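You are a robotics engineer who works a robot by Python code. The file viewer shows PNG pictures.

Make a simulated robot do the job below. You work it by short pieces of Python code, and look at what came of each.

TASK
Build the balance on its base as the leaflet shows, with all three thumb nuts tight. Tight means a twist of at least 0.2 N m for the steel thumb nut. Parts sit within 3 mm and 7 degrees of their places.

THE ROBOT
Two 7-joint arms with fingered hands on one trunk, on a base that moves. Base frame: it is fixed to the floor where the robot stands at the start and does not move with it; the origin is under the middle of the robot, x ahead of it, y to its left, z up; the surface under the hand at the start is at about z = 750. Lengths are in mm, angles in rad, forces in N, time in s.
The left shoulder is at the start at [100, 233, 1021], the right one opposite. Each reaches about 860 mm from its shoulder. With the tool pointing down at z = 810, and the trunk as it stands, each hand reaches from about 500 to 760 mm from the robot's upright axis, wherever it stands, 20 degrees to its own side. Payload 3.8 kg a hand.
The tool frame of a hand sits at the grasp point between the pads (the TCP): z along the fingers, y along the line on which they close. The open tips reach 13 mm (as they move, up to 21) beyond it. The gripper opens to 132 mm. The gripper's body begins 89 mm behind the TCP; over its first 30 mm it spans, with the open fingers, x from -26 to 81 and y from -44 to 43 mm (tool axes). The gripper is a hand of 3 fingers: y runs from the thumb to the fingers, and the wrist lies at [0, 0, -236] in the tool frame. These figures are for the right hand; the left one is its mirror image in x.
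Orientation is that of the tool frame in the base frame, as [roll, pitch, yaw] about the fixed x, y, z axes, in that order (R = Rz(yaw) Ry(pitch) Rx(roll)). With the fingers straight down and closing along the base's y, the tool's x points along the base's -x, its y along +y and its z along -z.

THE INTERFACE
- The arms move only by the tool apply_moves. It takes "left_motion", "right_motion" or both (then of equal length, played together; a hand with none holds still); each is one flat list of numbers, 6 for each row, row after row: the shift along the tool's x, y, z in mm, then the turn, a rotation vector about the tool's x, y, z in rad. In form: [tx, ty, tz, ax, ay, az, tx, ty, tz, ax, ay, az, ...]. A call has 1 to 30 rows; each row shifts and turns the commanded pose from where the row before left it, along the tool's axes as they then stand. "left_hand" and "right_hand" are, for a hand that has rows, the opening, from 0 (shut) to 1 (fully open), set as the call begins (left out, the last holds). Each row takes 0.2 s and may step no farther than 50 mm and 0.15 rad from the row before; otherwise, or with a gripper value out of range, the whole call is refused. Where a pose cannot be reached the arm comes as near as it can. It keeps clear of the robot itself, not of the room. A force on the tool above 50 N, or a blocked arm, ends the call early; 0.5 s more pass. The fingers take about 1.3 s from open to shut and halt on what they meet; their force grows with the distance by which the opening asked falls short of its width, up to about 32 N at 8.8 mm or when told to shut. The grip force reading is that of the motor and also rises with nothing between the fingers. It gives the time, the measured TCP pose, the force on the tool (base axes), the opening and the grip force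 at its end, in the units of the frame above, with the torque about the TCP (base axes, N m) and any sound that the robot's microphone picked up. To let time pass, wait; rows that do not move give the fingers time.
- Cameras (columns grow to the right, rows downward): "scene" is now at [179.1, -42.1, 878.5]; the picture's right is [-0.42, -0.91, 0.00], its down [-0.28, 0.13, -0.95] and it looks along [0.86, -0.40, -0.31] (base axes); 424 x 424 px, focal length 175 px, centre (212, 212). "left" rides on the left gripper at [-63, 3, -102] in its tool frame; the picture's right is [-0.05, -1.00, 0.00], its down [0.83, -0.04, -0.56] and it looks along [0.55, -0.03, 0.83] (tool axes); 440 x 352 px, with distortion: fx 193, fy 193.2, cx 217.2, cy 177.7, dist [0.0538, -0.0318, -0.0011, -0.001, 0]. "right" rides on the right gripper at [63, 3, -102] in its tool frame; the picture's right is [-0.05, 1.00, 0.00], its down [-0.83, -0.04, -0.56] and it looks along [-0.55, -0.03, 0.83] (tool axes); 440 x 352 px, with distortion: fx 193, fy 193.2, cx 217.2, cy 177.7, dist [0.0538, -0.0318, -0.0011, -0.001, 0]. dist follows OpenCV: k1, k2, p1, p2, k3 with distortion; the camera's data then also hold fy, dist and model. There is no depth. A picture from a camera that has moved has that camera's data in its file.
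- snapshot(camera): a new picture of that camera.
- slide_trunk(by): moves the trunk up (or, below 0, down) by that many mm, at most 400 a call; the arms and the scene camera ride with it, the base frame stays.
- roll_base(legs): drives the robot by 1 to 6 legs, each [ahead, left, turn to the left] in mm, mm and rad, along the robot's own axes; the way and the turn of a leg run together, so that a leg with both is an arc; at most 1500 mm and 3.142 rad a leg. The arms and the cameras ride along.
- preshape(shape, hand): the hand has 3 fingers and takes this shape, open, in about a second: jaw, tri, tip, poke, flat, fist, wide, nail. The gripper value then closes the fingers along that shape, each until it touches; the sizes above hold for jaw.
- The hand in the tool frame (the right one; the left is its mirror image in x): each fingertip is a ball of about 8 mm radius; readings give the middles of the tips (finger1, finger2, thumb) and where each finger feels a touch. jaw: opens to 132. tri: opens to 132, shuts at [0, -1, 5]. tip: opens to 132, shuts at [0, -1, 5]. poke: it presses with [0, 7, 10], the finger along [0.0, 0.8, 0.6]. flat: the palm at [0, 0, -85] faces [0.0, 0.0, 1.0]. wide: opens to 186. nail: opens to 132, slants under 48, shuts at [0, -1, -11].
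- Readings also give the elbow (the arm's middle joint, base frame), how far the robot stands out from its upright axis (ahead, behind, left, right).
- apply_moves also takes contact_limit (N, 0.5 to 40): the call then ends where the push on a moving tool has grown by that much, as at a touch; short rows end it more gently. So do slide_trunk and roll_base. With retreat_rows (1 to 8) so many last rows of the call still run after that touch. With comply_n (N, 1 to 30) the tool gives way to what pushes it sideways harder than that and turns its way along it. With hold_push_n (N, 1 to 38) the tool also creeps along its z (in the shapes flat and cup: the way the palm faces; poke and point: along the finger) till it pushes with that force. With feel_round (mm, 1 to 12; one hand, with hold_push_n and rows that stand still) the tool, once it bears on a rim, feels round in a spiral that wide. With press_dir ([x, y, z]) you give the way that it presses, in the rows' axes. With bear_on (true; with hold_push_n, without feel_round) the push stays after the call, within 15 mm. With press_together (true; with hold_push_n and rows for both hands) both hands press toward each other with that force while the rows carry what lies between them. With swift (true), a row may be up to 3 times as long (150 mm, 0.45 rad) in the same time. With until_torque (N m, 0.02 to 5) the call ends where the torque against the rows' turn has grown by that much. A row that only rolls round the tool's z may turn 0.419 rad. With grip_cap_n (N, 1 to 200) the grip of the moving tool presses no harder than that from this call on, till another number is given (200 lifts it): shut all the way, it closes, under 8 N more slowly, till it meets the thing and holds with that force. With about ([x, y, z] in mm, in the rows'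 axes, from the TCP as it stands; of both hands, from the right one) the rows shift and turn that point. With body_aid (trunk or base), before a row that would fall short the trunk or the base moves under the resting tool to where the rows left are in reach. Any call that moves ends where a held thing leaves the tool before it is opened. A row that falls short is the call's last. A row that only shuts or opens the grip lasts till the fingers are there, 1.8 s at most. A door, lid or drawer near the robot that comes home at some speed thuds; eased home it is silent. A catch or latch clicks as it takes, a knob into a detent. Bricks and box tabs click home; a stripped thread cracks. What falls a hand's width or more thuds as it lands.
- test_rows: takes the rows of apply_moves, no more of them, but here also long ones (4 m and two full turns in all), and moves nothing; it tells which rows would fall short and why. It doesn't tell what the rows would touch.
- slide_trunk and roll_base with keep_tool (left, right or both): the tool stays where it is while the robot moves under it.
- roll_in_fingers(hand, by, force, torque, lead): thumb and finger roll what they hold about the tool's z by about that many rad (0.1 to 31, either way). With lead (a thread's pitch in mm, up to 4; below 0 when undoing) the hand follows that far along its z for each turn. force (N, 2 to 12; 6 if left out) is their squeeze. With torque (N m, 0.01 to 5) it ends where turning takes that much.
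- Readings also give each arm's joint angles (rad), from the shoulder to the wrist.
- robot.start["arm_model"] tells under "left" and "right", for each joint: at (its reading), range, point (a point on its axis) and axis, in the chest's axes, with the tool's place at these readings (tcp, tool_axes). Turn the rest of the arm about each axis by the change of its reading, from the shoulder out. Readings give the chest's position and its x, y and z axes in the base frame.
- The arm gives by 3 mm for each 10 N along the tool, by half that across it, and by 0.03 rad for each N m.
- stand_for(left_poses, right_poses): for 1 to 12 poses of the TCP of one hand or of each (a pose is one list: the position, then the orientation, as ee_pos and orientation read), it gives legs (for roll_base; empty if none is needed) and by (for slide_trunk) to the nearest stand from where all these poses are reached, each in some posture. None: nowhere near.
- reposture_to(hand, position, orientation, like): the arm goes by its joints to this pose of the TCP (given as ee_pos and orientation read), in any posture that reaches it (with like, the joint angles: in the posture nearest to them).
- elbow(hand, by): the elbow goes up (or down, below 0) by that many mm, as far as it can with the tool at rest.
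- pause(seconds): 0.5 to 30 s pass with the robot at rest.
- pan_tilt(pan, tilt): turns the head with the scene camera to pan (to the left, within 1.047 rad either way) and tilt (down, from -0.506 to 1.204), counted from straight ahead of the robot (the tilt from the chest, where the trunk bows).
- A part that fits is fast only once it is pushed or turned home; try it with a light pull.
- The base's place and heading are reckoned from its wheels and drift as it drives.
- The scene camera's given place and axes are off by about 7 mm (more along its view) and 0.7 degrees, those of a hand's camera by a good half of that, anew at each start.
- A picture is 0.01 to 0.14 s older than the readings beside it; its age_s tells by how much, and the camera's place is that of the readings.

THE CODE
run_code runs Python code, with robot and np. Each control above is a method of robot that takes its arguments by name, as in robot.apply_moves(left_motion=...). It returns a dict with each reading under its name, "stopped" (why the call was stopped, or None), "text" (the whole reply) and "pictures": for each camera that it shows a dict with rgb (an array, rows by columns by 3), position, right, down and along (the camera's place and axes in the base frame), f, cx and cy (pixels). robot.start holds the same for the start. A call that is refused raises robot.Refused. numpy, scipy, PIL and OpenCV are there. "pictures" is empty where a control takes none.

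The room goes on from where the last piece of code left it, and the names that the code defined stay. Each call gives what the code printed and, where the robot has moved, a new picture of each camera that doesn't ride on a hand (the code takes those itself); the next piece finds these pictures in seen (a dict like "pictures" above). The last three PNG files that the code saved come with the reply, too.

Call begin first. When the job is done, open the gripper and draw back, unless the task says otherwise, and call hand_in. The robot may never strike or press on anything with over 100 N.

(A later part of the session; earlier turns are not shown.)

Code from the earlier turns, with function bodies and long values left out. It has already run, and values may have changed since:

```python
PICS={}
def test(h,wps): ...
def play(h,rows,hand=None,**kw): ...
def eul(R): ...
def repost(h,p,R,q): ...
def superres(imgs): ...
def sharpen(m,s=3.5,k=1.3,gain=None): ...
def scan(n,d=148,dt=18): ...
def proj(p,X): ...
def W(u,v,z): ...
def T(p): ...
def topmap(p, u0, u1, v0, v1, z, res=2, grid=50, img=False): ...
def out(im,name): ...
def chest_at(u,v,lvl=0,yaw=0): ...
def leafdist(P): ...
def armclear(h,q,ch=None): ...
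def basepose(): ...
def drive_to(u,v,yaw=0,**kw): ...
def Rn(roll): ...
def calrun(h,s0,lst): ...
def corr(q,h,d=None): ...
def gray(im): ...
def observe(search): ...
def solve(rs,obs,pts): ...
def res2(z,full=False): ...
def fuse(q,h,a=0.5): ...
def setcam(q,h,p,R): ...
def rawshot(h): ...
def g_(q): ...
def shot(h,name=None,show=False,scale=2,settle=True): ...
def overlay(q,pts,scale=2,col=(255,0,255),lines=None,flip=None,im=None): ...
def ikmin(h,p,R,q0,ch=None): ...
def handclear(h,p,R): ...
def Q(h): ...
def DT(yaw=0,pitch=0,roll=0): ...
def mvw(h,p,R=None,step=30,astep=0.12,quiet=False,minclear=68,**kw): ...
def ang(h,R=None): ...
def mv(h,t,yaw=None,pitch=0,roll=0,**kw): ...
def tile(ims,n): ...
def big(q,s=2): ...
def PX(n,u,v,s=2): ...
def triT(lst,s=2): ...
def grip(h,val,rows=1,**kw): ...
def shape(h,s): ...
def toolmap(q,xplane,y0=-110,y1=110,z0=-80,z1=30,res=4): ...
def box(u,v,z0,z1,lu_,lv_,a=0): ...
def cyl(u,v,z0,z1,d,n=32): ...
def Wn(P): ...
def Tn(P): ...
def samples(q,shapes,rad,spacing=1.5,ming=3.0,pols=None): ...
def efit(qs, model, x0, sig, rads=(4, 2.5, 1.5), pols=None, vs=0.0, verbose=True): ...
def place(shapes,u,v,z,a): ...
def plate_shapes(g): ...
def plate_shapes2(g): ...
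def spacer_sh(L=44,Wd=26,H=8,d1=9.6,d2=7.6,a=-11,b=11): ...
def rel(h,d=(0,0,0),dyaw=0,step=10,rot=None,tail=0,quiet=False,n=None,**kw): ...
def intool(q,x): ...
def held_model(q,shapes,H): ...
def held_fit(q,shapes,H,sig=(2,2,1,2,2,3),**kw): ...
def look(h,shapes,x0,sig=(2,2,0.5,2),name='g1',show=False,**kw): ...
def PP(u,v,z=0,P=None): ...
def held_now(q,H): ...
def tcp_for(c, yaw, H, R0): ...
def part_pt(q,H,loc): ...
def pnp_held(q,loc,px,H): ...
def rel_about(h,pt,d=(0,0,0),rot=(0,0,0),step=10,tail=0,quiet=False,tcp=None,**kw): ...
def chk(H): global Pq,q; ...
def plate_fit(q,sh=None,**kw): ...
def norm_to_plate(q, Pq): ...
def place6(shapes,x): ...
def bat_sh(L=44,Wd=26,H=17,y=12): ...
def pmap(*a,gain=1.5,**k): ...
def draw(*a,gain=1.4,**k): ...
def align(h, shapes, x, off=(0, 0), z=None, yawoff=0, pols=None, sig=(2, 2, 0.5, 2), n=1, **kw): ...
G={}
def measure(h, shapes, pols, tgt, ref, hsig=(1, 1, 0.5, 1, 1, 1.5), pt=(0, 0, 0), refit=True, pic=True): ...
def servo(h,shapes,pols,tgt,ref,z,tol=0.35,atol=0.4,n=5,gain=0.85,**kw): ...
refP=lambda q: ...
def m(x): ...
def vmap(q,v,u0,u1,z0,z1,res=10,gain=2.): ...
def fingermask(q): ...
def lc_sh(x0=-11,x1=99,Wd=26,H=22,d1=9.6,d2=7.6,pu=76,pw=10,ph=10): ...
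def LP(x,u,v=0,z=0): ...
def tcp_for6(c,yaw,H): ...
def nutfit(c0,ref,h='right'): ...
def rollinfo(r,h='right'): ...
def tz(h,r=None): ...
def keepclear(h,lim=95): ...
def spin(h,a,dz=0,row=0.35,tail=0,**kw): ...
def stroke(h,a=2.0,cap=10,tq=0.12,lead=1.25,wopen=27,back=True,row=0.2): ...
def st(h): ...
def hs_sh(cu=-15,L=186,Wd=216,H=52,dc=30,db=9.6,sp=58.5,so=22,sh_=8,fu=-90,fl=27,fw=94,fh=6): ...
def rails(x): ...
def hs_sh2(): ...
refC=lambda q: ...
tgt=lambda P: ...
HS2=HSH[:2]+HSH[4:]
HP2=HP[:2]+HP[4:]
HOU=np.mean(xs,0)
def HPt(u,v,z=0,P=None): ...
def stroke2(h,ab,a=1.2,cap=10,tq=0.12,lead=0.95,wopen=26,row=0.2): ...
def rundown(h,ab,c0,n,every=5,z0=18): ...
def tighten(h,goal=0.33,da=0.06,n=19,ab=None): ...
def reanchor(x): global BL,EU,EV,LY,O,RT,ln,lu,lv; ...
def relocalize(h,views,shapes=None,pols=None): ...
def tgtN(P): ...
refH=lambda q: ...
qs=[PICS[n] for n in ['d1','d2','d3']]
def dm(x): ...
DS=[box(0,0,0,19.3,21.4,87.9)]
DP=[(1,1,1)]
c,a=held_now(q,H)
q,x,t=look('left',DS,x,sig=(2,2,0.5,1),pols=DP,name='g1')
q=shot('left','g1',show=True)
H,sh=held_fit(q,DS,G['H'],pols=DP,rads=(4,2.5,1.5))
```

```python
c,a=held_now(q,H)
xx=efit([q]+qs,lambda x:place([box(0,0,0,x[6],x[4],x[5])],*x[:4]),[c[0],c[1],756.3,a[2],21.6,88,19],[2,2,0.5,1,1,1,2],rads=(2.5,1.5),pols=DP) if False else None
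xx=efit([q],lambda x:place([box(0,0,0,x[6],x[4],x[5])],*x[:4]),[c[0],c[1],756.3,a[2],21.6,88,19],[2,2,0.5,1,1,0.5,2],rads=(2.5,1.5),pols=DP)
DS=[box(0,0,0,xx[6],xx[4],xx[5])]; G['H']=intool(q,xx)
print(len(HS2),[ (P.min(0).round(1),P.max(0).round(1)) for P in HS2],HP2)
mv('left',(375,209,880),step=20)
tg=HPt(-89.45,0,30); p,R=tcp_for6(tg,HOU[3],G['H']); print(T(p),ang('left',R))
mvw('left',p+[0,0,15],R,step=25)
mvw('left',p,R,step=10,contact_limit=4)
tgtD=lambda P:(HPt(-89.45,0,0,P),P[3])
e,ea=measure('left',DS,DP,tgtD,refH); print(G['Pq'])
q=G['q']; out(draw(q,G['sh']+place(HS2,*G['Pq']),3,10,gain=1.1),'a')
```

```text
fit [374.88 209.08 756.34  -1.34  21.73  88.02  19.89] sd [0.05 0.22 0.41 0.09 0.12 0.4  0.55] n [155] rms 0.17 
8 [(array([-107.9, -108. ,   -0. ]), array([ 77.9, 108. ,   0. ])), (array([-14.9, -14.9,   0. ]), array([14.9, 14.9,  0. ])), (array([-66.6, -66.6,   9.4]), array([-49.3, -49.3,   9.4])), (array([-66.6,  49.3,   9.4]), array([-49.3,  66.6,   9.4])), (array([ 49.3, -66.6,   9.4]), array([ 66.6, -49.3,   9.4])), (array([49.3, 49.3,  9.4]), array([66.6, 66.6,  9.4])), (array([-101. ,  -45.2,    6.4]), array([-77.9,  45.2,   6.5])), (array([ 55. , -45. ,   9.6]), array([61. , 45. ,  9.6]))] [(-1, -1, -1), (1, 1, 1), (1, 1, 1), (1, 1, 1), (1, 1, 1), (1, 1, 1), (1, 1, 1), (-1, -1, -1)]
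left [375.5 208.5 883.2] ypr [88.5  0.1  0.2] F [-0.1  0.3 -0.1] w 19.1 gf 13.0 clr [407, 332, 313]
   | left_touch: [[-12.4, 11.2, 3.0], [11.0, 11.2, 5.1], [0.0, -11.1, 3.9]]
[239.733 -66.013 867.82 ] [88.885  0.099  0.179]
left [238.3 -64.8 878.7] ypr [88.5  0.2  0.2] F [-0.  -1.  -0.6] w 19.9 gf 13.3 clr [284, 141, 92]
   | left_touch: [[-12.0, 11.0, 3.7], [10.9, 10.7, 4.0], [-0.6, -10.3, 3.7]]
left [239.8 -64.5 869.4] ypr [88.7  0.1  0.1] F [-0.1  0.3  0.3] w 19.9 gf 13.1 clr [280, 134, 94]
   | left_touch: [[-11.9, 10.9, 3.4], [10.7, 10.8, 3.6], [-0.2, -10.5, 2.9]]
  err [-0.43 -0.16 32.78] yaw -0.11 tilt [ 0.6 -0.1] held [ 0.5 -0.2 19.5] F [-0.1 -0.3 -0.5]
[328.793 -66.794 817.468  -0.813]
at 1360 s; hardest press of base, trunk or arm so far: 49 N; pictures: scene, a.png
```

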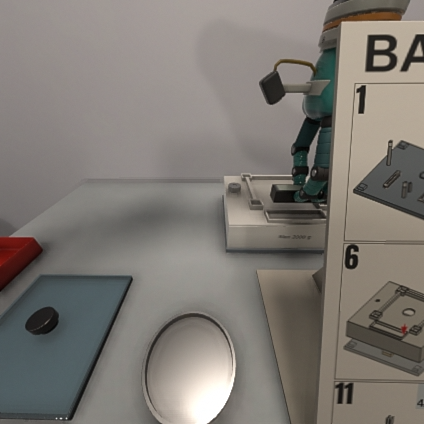

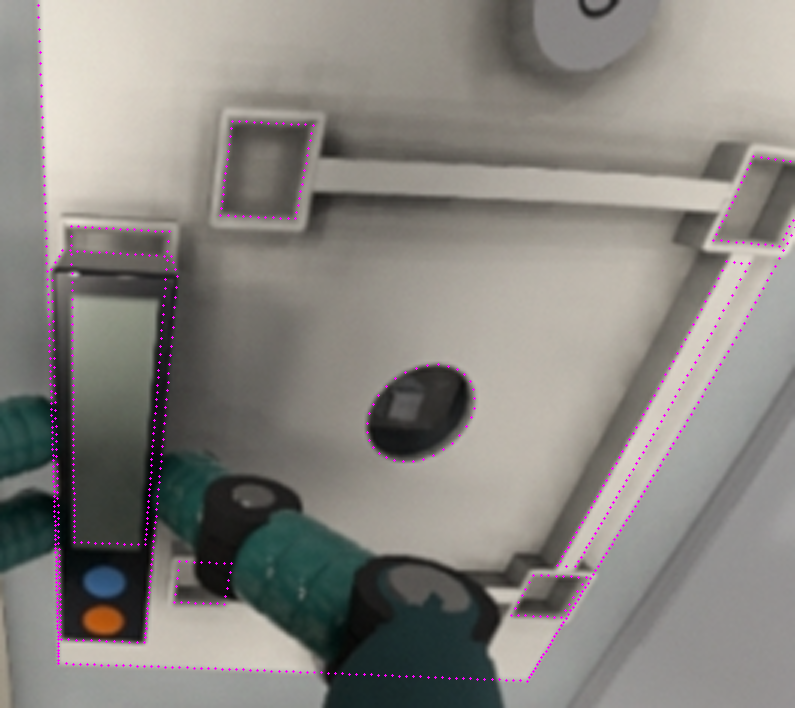

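```python
idx=[0,1,2,3,4,5,7]
refH2=lambda q:efit([q],lambda x:place([HS2[i] for i in idx],*x),HOU-[0,0,0.3,0],[1,1,1,0.3],rads=(2.5,1.5,1.2),pols=[HP2[i] for i in idx],verbose=False)
servo('left',DS,DP,tgtD,refH2,10,tol=0.35,n=5,hsig=(0.5,0.5,0.3,0.5,0.5,1))
q=G['q']; print(G['Pq']); out(draw(q,G['sh']+place(HS2,*G['Pq']),6,10,gain=1.1,roi=np.vstack(G['sh'])),'a')
```

```text
err [-0.47 -0.12 32.68] yaw -0.16 tilt [0.2 0.1] held [ 0.5 -0.2 19.8] F [ 0.1  0.3 -0.7]
  err [-0.82 -0.38  9.85] yaw 0.07 tilt [0.  0.1] held [ 0.6 -0.  19.9] F [ 0.1  0.1 -0.2]
  err [ 0.2  -0.34  9.68] yaw 0.15 tilt [-0.1 -0.1] held [ 0.5 -0.  19.8] F [ 0.3  0.1 -0.1]
  err [ 0.2  -0.35 10.62] yaw 0.10 tilt [-0.  -0.1] held [ 0.5 -0.  19.8] F [ 0.1  0.1 -0.1]
  err [-0.26  1.62  9.59] yaw 0.10 tilt [-0.2 -0. ] held [-0.5 -0.1 19.8] F [-0.2 -0.1 -0.6]
[329.318 -67.359 818.242  -0.827]
at 1366 s; hardest press of base, trunk or arm so far: 49 N; pictures: scene, a.png
```

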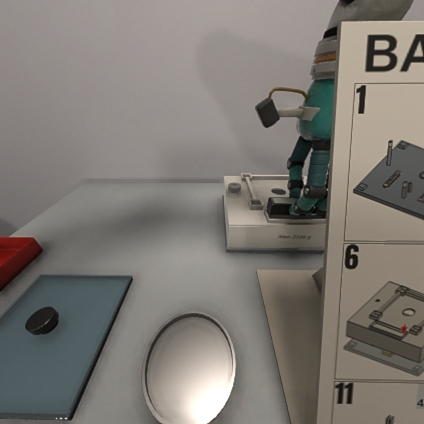

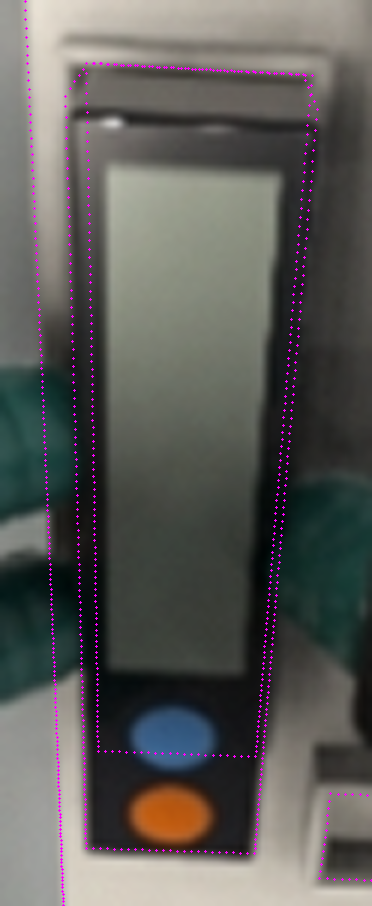

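```python
print(G['H'][0])
e,ea=servo('left',DS,DP,tgtD,refH2,9.5,tol=0.5,n=3,refit=False)
r=rel('left',(0,0,-12),step=1,contact_limit=3)
e,ea=measure('left',DS,DP,tgtD,refH2,refit=False)
q=G['q']; out(draw(q,G['sh'],6,14,gain=1.1),'a')
```

```text
[ 0.228 -0.025 20.045]
  err [-0.17  0.99  9.67] yaw 0.00 tilt [ 0. -0.] held [ 0.2 -0.  20. ] F [-0.2 -0.2 -0.4]
  err [-0.17  0.01  9.58] yaw -0.01 tilt [-0. -0.] held [ 0.2 -0.  20. ] F [-0.1  0.4 -0.4]
STOPPED stopped in row 9 (left hand): the force on the tool changed by as much as was asked; the commanded pose now lies on the row's line, as far along as the tool got
left [240.8 -66.  839.1] ypr [88.9  0.1  0.2] F [-0.1  0.8 -0.5] w 19.8 gf 12.7 clr [269, 116, 94]
   | left_touch: [[-11.3, 10.6, 4.1], [11.1, 11.7, 5.2], [-0.2, -11.2, 3.6]]
  err [-0.25 -0.32  2.85] yaw 0.07 tilt [0.1 0. ] held [ 0.2 -0.  20. ] F [-1.3  0.4 -0.5]
at 1370 s; hardest press of base, trunk or arm so far: 49 N; pictures: scene, a.png
```

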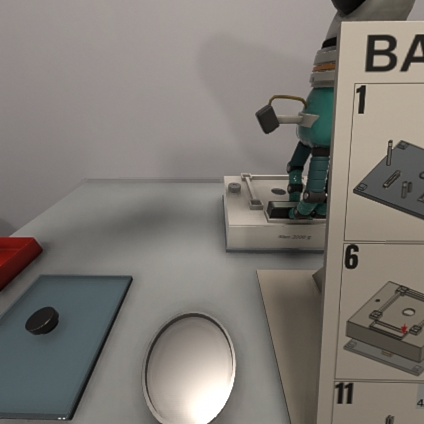

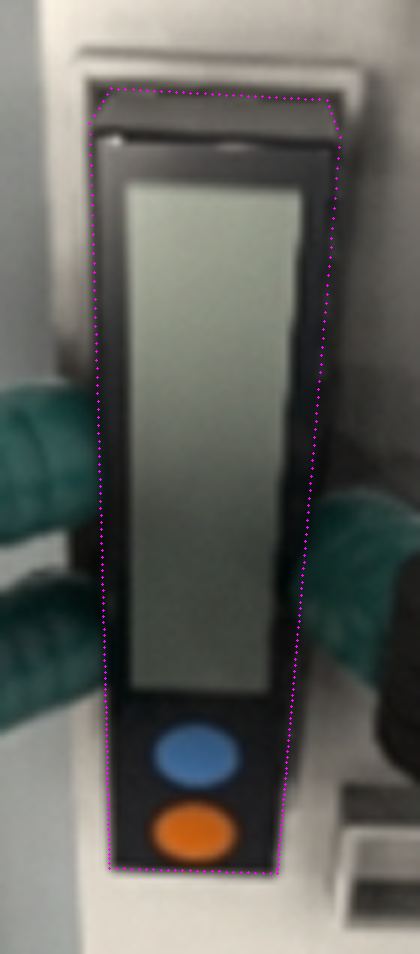

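```python
r=play('left',[[0]*6]*8,hold_push_n=4,comply_n=2); st('left')
e,ea=measure('left',DS,DP,tgtD,refH2,refit=True,hsig=(0.3,0.3,0.3,0.5,0.5,0.5))
q=G['q']; out(draw(q,G['sh'],6,14,gain=1.1),'a')
```

```text
left [238.8 -66.6 835.2] ypr [88.8 -0.   0.3] F [-1.7 -0.1  2. ] w 19.8 gf 13.5 clr [268, 114, 95]
   | left_touch: [[-11.9, 10.7, 4.6], [11.5, 12.6, 7.6], [-0.2, -11.0, 3.9]]
  err [-0.57 -0.28 -1.89] yaw 0.50 tilt [-0.5 -0.3] held [ 0.1  0.3 19.7] F [-1.   0.1  2.7]
at 1372 s; hardest press of base, trunk or arm so far: 49 N; pictures: scene, a.png
```

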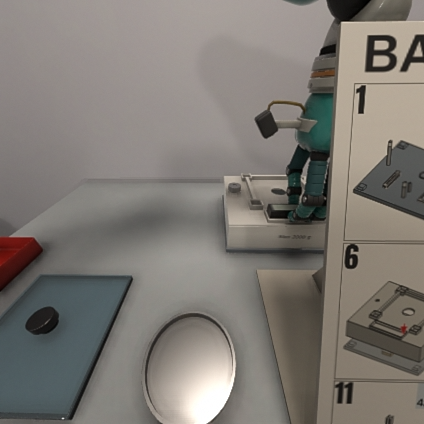

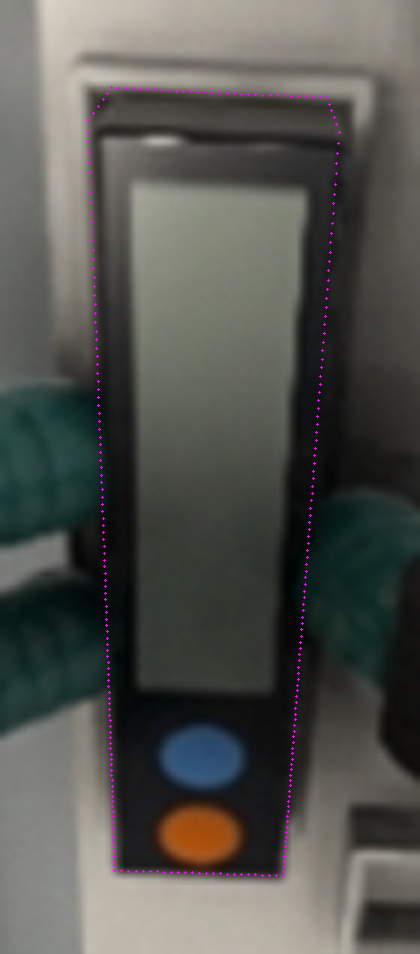

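```python
grip('left',34/132,rows=4); st('left')
rel('left',(0,0,40),step=8,contact_limit=5)
grip('left',80/132,rows=4)
q1=shot('left','g1',show=True); P=refH2(q1); print(P)
DT_=[box(0,0,19.9,20,22,88)]
xd=efit([q1],lambda x:place([box(0,0,6.5,20,21.8,88)],*x),[*HPt(-89.45,0,0,P),P[3]],[1,1,1,1],rads=(2.5,1.5),pols=DP); print(xd[:3]-HPt(-89.45,0,0,P))
out(draw(q1,place([box(0,0,6.5,20,21.8,88)],*xd),6,14,gain=1.1),'a')
```

```text
left [239.1 -65.7 833.1] ypr [88.8  0.1  0.2] F [-0.3 -0.1  0.8] w 34.4 gf 0.1 clr [267, 113, 95]
left [241.7 -65.8 875.5] ypr [88.8  0.1  0.3] F [-0.4  0.6 -0.9] w 34.4 gf 0.1 clr [282, 140, 96]
[328.93  -67.468 817.741  -0.825]
fit [239.06 -64.75 818.36  -0.36] sd [0.06 0.09 0.26 0.11] n [164] rms 0.21 
[-0.429  1.433  0.621]
at 1378 s; hardest press of base, trunk or arm so far: 49 N; pictures: scene, g1.png, a.png
```

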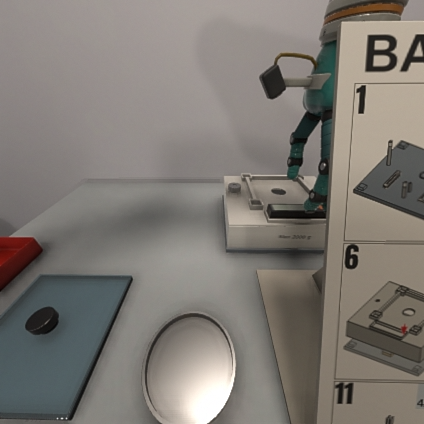

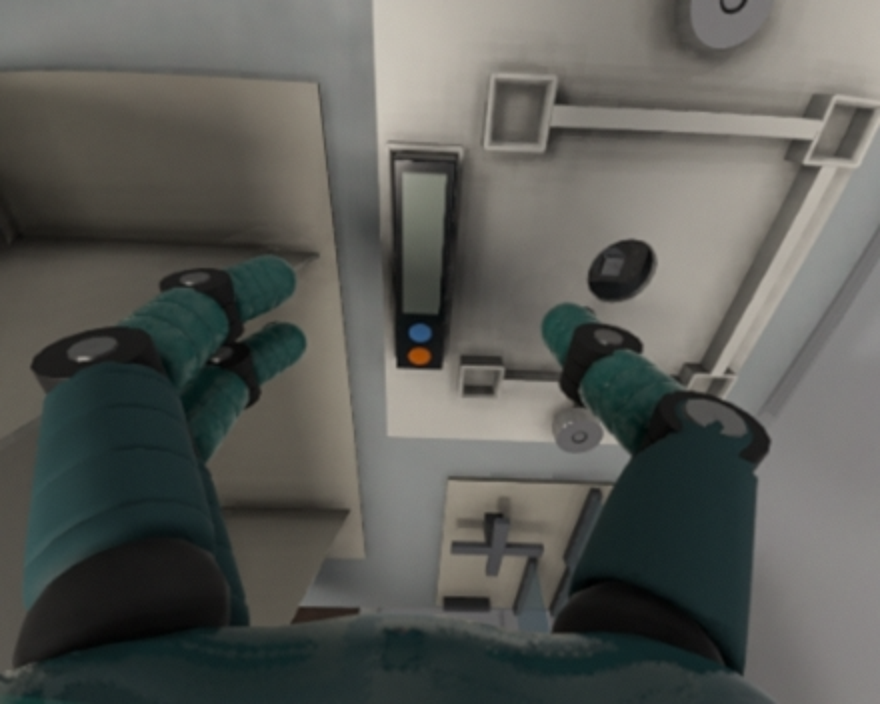

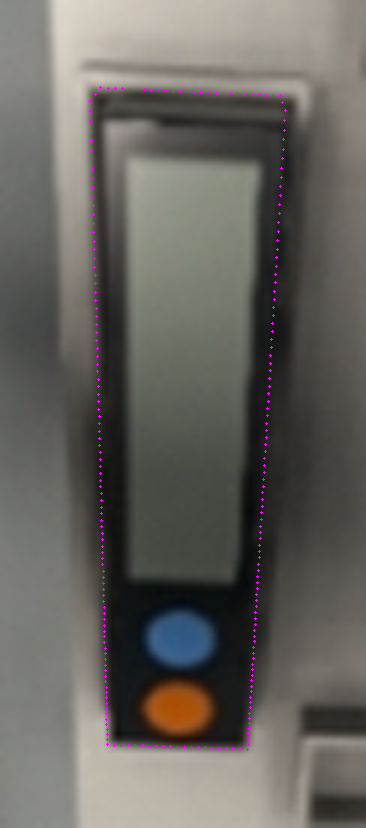

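```python
import os
print(sorted(os.listdir('.')))
print(list(PICS.keys()))
mv('left',(260,-40,930),step=20)
mv('left',(300,230,950),90)
shape('right','jaw'); grip('right',80/132,rows=4,grip_cap_n=10)
print(test('right',[(W(300,-345,880),DT(0))]))
mv('right',(300,-345,880),0)
q=shot('right','x1',show=True)
```

```text
['.link', '.mark', '.new', '.shown', 'a.png', 'b.png', 'b1.png', 'c.png', 'c1.png', 'c2.png', 'cal.pkl', 'cells.pkl', 'd1.png', 'd2.png', 'd3.png', 'g1.png', 'g2.png', 'h1.png', 'h2.png', 'h3.png', 'k1.png', 'k2.png', 'l1.png', 'l2.png', 'l3.png', 'l4.png', 'left.png', 'lf1.png', 'm.png', 'now.json', 'o1.png', 'o2.png', 'p1.png', 'p2.png', 'p3.png', 'pics', 'printed.txt', 'r1.png', 'r2.png', 'r3.png', 'r4.png', 'right.png', 's0.png', 's1.png', 's2.png', 's3.png', 't1.png', 't2.png', 'w1.png', 'w2.png']
['r0', 'l0', 's0', 'l1', 'r1', 's1', 'r2', 'r3', 's2', 'lf1', 'l2', 'l3', 'l4', 'r4', 'k1', 's3', 'k2', 'b1', 'b2', 'b3', 'b4', 'b5', 'b6', 'g1', 'g2', 'w1', 'w2', 't1', 't2', 'm', 'p1', 'p2', 'p3', 'o1', 'c1', 'c2', 'o2', 'h1', 'h2', 'h3', 'd1', 'd2', 'd3']
left [257.6 -40.3 927.9] ypr [88.8  0.1  0.3] F [ 0.5  0.1 -0.1] w 78.3 gf 0.0 clr [315, 191, 112]
left [300.  229.9 950.7] ypr [90.2 -0.1 -0.3] F [ 0.   0.2 -0.2] w 78.3 gf 0.2 clr [416, 331, 281]
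every row is in reach
right fingertips at the last pose, as now bent (base frame): [[428.0, -648.0, 875.0], [451.0, -655.0, 875.0], [415.0, -745.0, 876.0]]
right [ 301.4 -344.5  880.7] ypr [-0.  -0.1 -0.1] F [0.4 0.  0. ] w 79.8 gf 0.1 clr [229, 153, 154]
at 1387 s; hardest press of base, trunk or arm so far: 49 N; pictures: scene, x1.png
```

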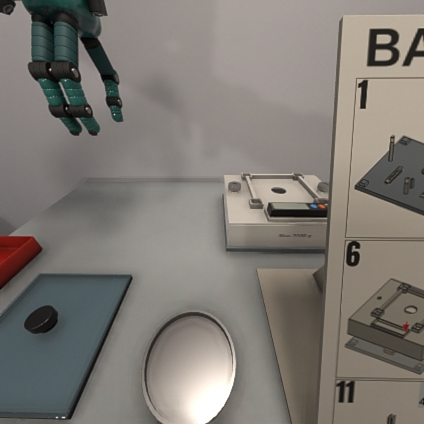

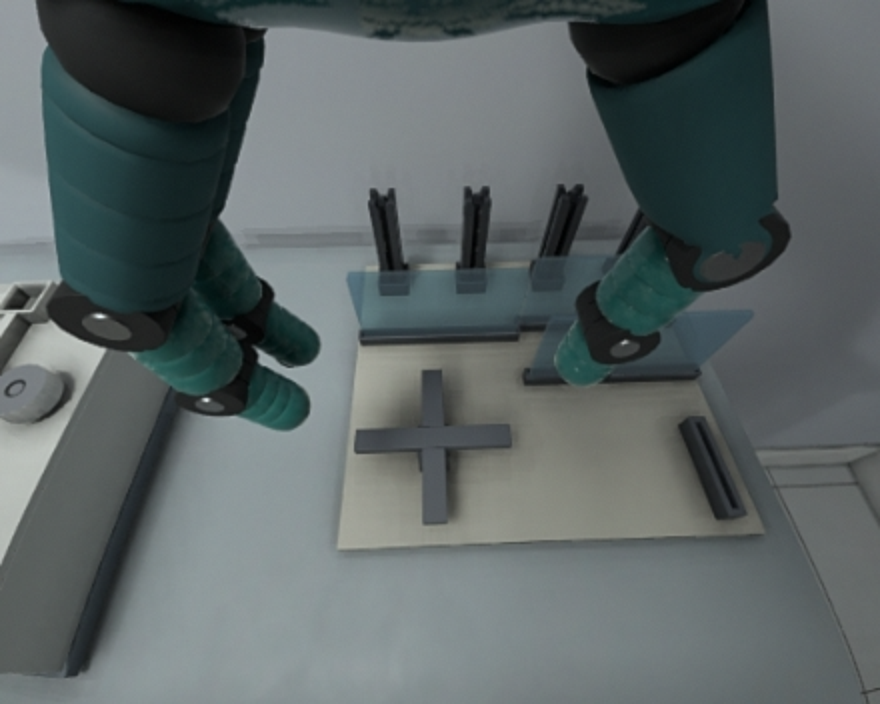

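```python
import pickle
cells=pickle.load(open('cells.pkl','rb')); print(type(cells), (list(cells.keys()) if isinstance(cells,dict) else len(cells)))
def desc(c): return (type(c), getattr(c,'shape',None), len(c) if hasattr(c,'__len__') else None)
for k in (cells.keys() if isinstance(cells,dict) else range(len(cells))): print(k,desc(cells[k]))
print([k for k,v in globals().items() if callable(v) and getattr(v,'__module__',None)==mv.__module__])
```

```text
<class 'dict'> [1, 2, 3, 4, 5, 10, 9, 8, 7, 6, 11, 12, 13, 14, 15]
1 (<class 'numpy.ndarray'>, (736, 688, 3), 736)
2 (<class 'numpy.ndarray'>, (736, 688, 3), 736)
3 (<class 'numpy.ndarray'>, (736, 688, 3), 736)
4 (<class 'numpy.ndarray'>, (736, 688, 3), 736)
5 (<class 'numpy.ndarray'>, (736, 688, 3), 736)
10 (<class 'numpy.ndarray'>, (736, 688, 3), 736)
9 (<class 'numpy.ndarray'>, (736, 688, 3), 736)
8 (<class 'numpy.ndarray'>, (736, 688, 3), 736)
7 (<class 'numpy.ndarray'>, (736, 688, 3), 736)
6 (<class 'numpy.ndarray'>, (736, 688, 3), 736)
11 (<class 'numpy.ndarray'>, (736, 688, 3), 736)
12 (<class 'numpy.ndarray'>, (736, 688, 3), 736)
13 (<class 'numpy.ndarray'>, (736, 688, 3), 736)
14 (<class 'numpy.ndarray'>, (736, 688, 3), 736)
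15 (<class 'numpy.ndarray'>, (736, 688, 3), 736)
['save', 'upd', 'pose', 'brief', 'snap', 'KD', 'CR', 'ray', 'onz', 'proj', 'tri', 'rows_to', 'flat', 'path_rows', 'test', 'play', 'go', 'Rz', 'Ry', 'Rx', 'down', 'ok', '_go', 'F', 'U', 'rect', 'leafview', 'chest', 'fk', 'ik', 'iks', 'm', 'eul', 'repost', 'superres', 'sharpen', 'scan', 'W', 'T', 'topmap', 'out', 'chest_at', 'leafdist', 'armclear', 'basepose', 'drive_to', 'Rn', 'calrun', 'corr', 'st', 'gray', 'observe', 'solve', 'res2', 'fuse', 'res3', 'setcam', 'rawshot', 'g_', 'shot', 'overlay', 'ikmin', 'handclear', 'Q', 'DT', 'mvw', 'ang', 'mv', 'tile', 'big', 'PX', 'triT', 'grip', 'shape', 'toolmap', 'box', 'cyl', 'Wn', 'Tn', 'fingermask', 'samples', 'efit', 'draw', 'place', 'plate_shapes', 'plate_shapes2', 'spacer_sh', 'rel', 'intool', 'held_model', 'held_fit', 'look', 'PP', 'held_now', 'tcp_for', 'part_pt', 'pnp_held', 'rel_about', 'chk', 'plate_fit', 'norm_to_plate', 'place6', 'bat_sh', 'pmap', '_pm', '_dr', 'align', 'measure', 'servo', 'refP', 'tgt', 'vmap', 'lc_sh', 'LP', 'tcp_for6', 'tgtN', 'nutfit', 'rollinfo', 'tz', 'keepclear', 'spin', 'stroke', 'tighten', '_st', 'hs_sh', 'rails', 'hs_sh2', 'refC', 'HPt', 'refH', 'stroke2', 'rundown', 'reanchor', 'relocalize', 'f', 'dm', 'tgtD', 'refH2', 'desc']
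at 1387 s; hardest press of base, trunk or arm so far: 49 N; pictures: none, as the robot has not moved
```

```python
out(tile([np.clip(cells[k],0,255).astype(np.uint8) for k in (8,9,10,11)],2),'a')
out(tile([np.clip(cells[k],0,255).astype(np.uint8) for k in (12,13,14,15)],2),'b')
```

```text
at 1387 s; hardest press of base, trunk or arm so far: 49 N; pictures: a.png, b.png
```

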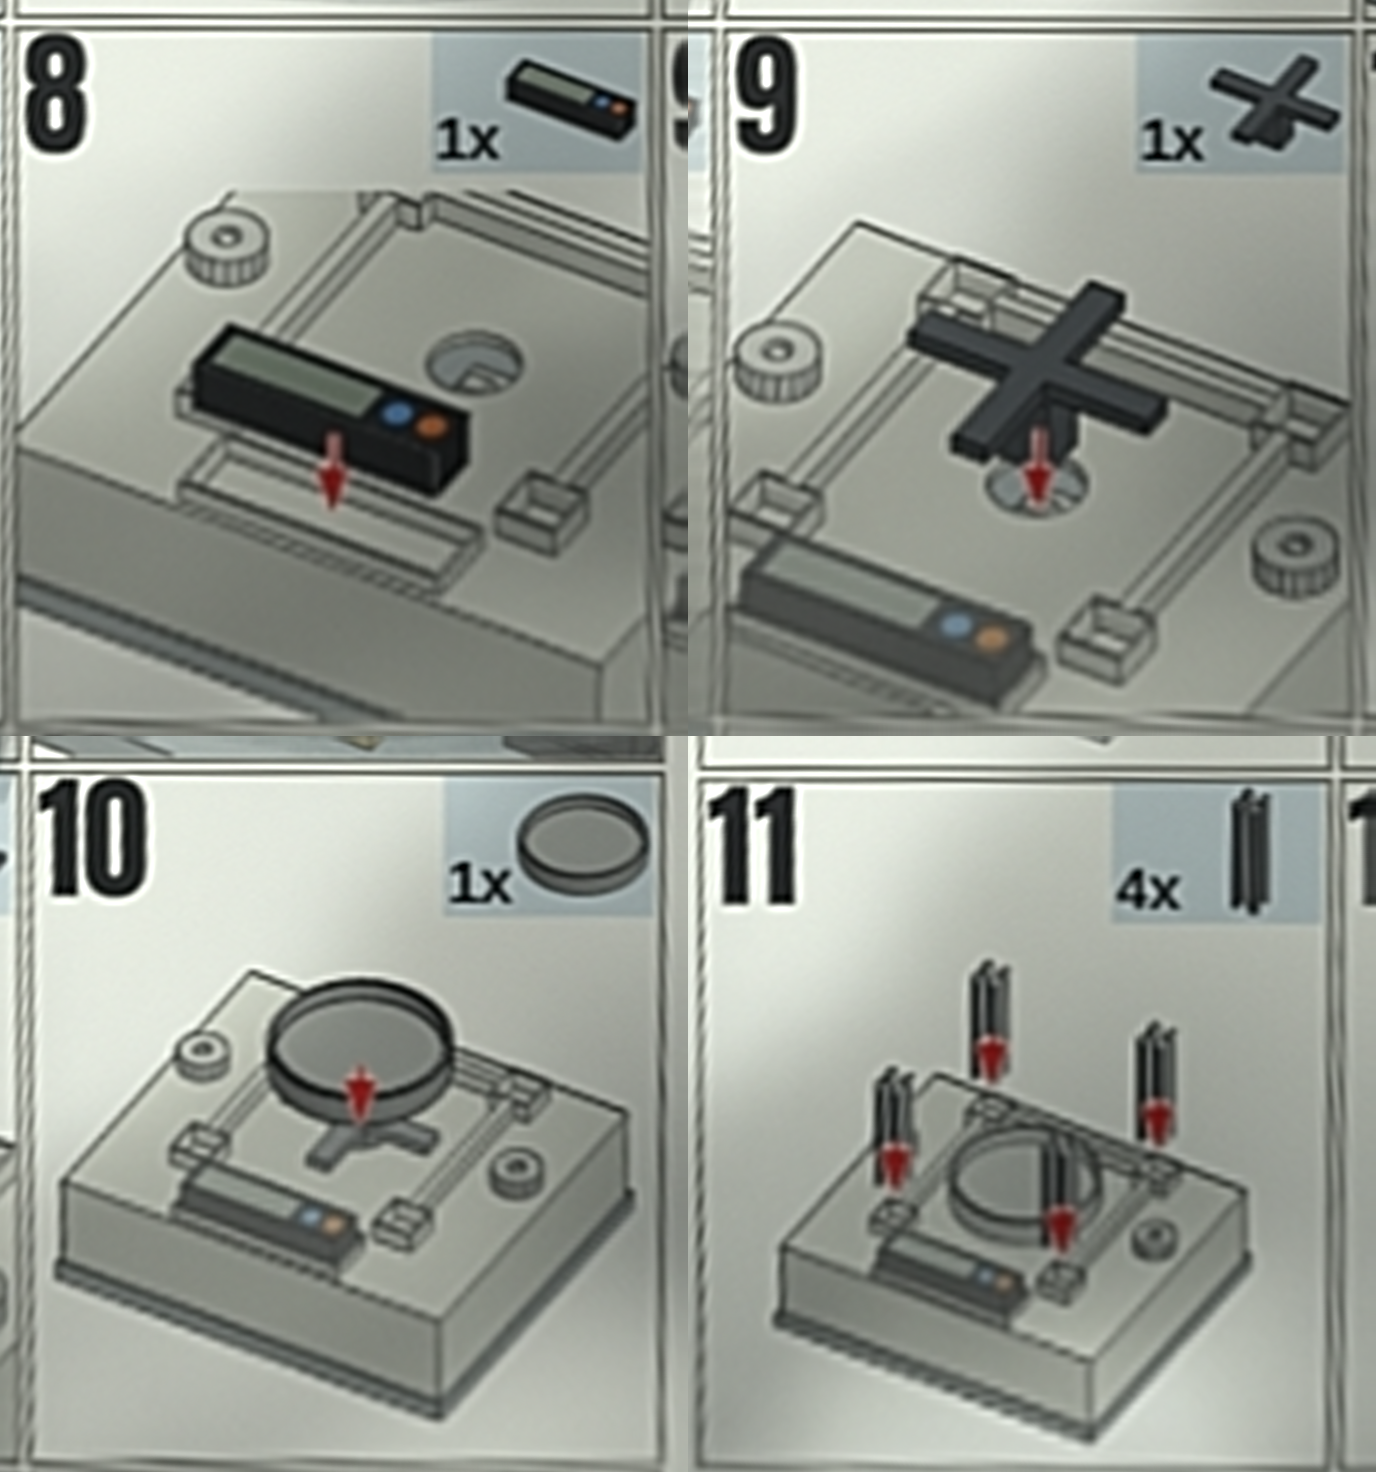

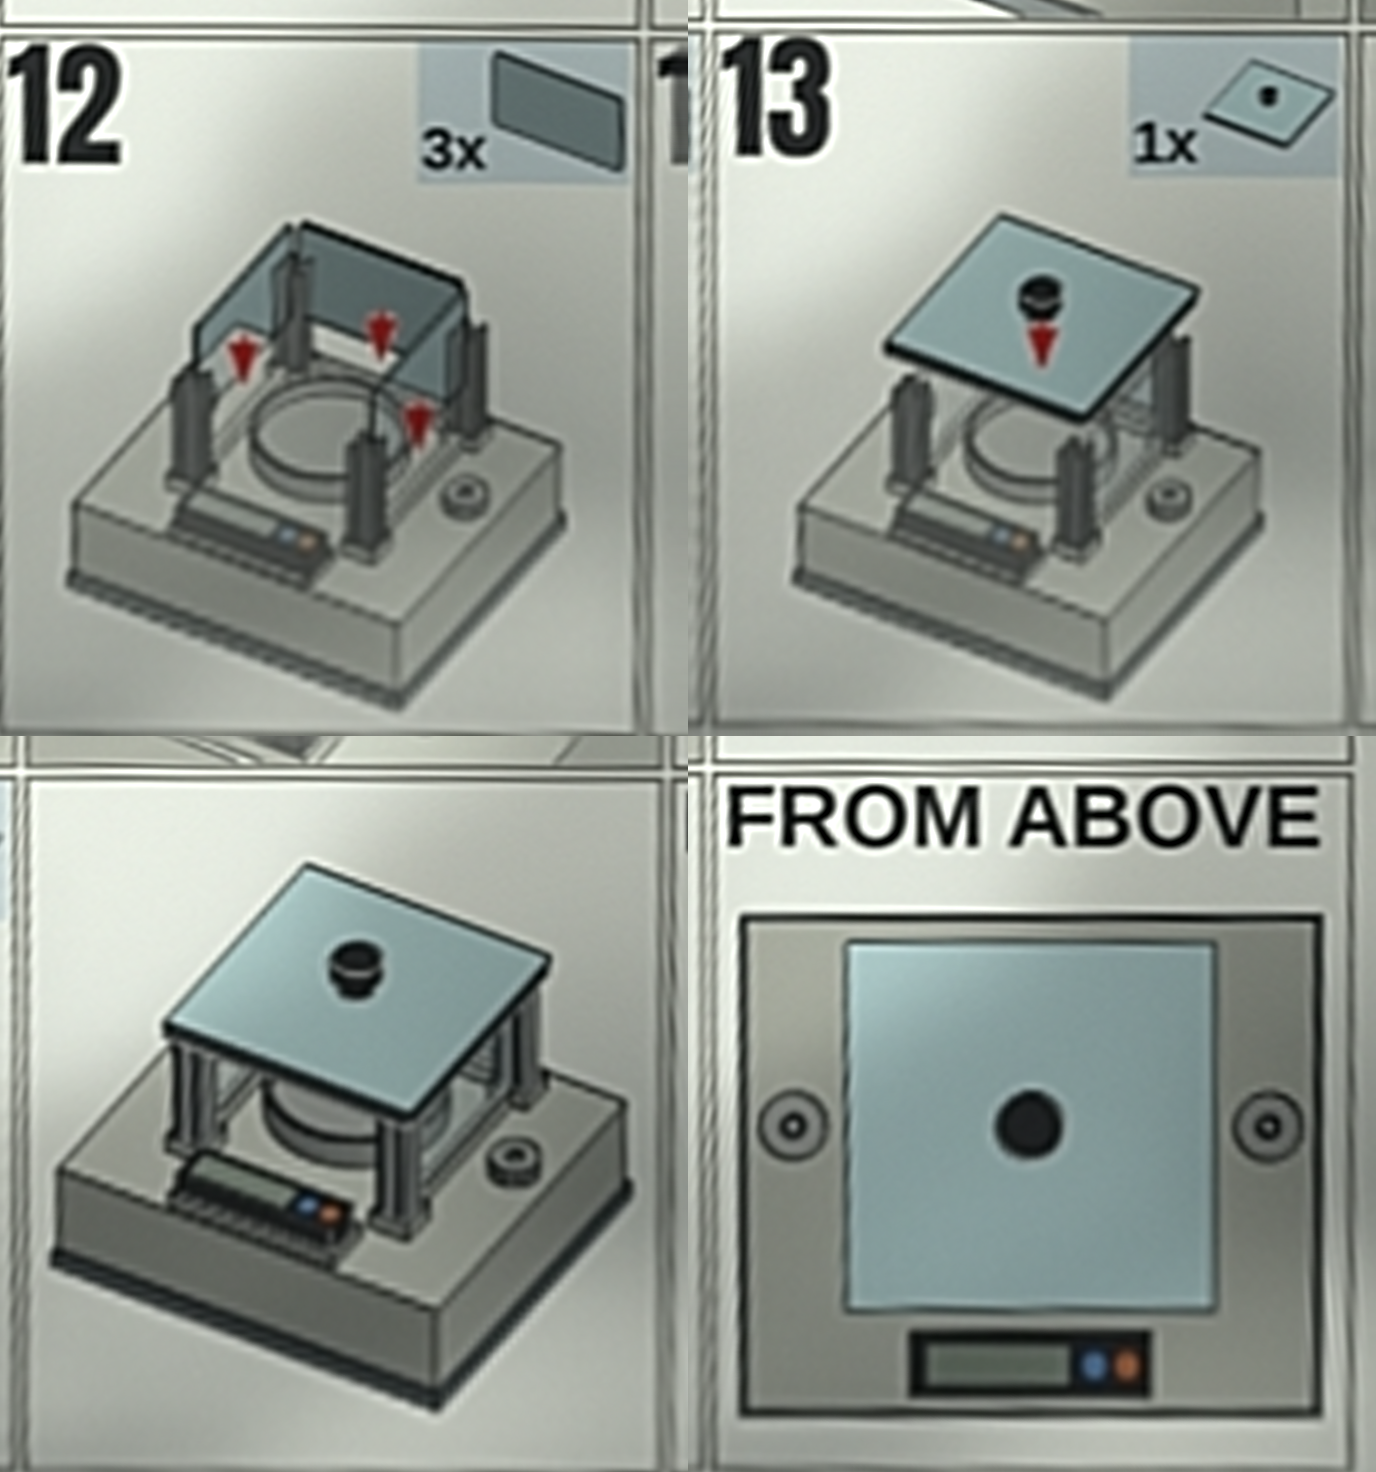

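```python
mv('right',(305,-345,830),0,step=15,contact_limit=5); q=shot('right','x1',show=True)
mv('right',(300,-300,850),-50,step=15)
mv('right',(270,-285,805),-50,step=15,contact_limit=5); q=shot('right','x2',show=True)
mv('right',(310,-255,795),-90,step=15,contact_limit=5); q=shot('right','x3',show=True)
```

```text
right [ 304.7 -346.   827.9] ypr [-0.  -0.1 -0.1] F [-0.4  0.6 -0.2] w 79.8 gf 0.0 clr [206, 121, 157]
right [ 298.8 -299.2  852.1] ypr [-49.8  -0.    0.1] F [ 0.3 -0.7  0.1] w 79.8 gf 0.1 clr [216, 138, 152]
right [ 271.1 -285.1  804.7] ypr [-49.8  -0.    0. ] F [-0.3 -0.2  0.1] w 79.8 gf 0.1 clr [202, 99, 123]
right [ 309.3 -254.7  796.6] ypr [-90.2  -0.1  -0.3] F [ 0.4 -0.5  0.8] w 79.8 gf 0.0 clr [174, 112, 164]
at 1399 s; hardest press of base, trunk or arm so far: 49 N; pictures: scene, x1.png, x2.png, x3.png
```

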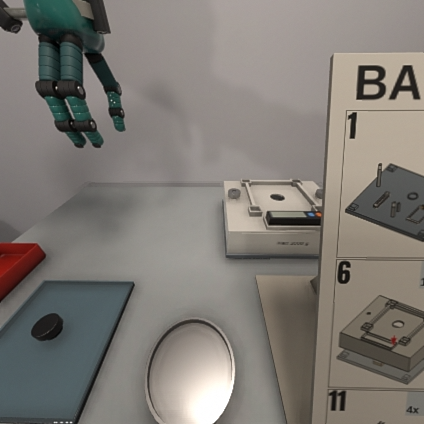

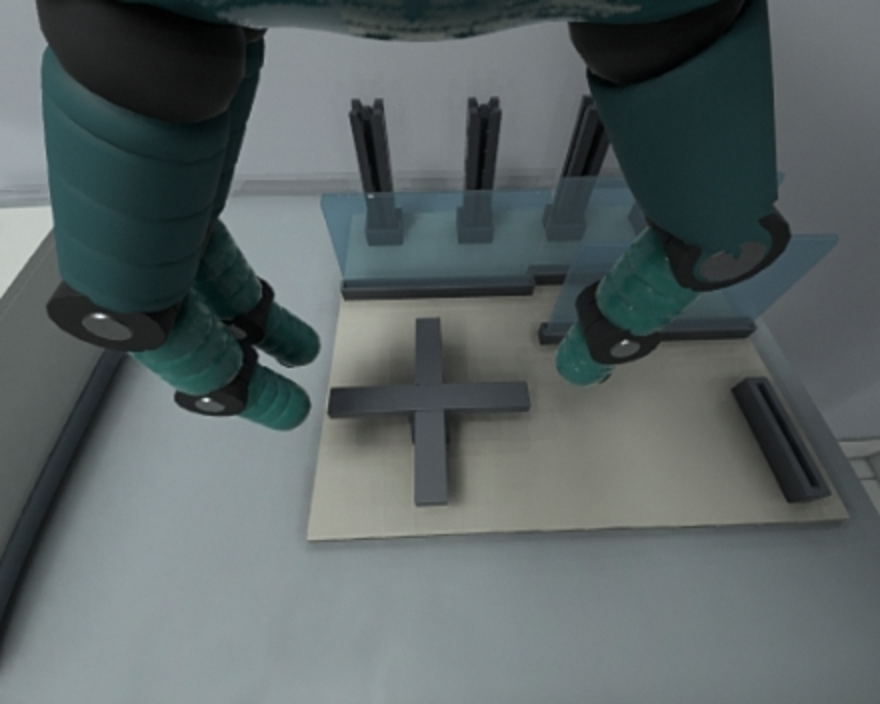

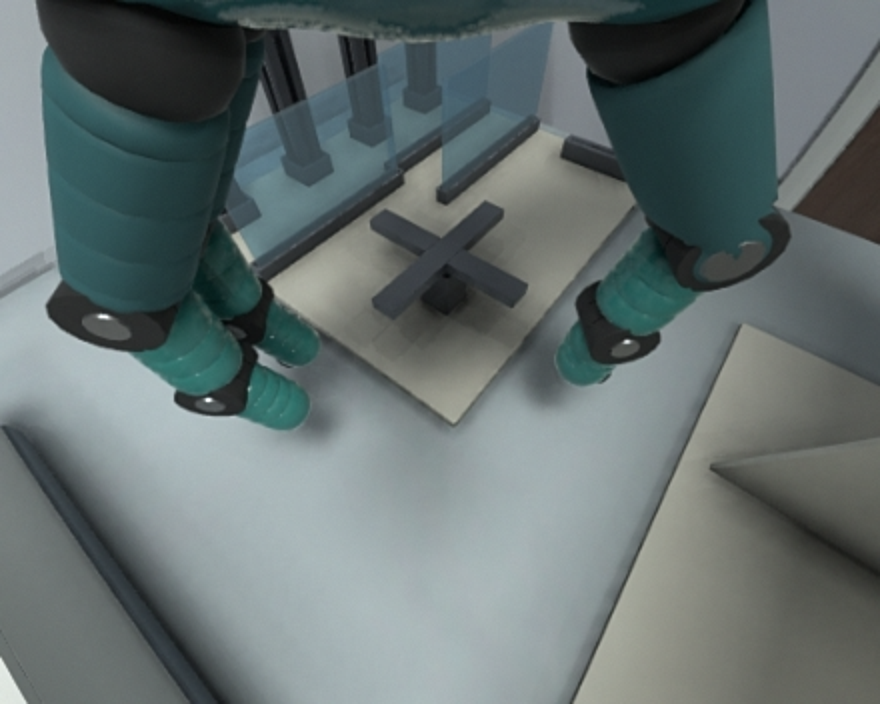

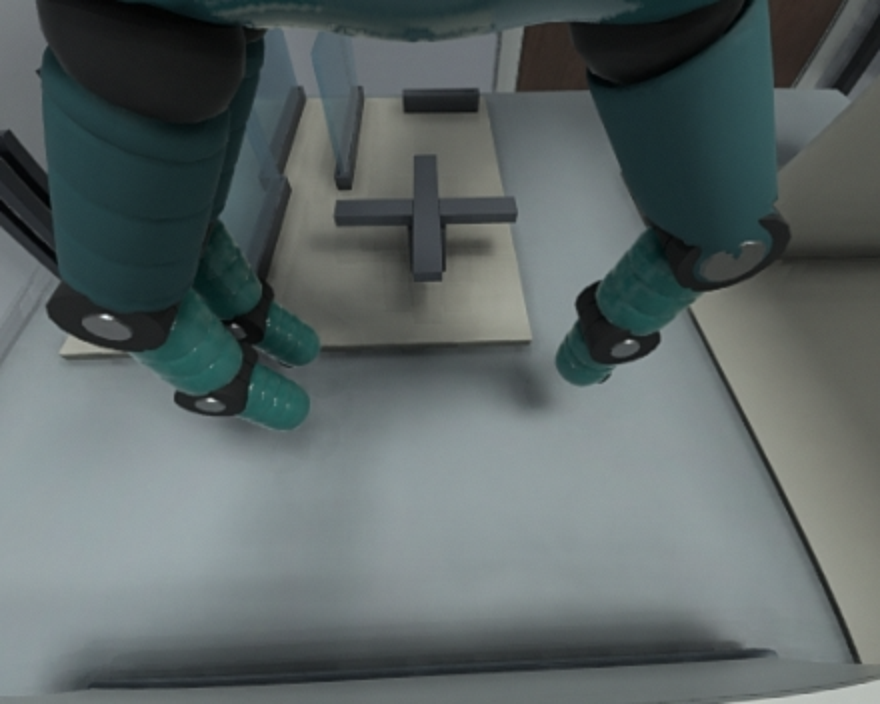

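```python
mv('right',(310,-270,850),-90,step=15,quiet=True)
c0,e=triT([('x1',430,396),('x2',445,252),('x3',426,207)]); print(c0,e)
print(triT([('x1',416,319),('x2',371,220),('x3',335,201)]))
def cr_sh(L=80,w=10,t=6,s=17,h=24,t2=None,dz=0):
    return [box(0,0,-t,0,w,L),box(0,0,-(t2 or t)+dz,dz,L,w),box(0,0,-h,-t,s,s)]
qs=[PICS[n] for n in ('x1','x2','x3')]
cm=lambda x:place(cr_sh(*x[4:9]),*x[:4])
x=efit(qs,cm,[*c0,-1,80,10,6,16,28],[3,3,3,2,3,2,2,3,5],rads=(5,3,2,1.5),pols=[(1,1,1)]*3,vs=0.7)
out(tile([draw(q,cm(x),6,10,gain=1.8) for q in qs],2),'a')
out(tile([draw(q,[],6,10,gain=2.6,roi=np.vstack(cm(x))) for q in qs],2),'b') if False else None
XC=x
```

```text
[ 310.3 -342.8  789.1] [0.8, 1.1, 0.5]
(array([ 348.8, -337.3,  794.2]), [0.7, 3.0, 3.2])
fit [ 310.36 -342.36  789.72   -0.82   82.79   11.63    5.55   17.57   32.72] sd [0.4  0.49 0.63 0.06 0.38 0.11 0.14 0.2  0.46] n [193, 206, 214] rms 0.14 [ 0.3 -0.2 -0.2 -0.1 -0.  -0.6 -0.2  0.3  0.9]
at 1401 s; hardest press of base, trunk or arm so far: 49 N; pictures: scene, a.png
```

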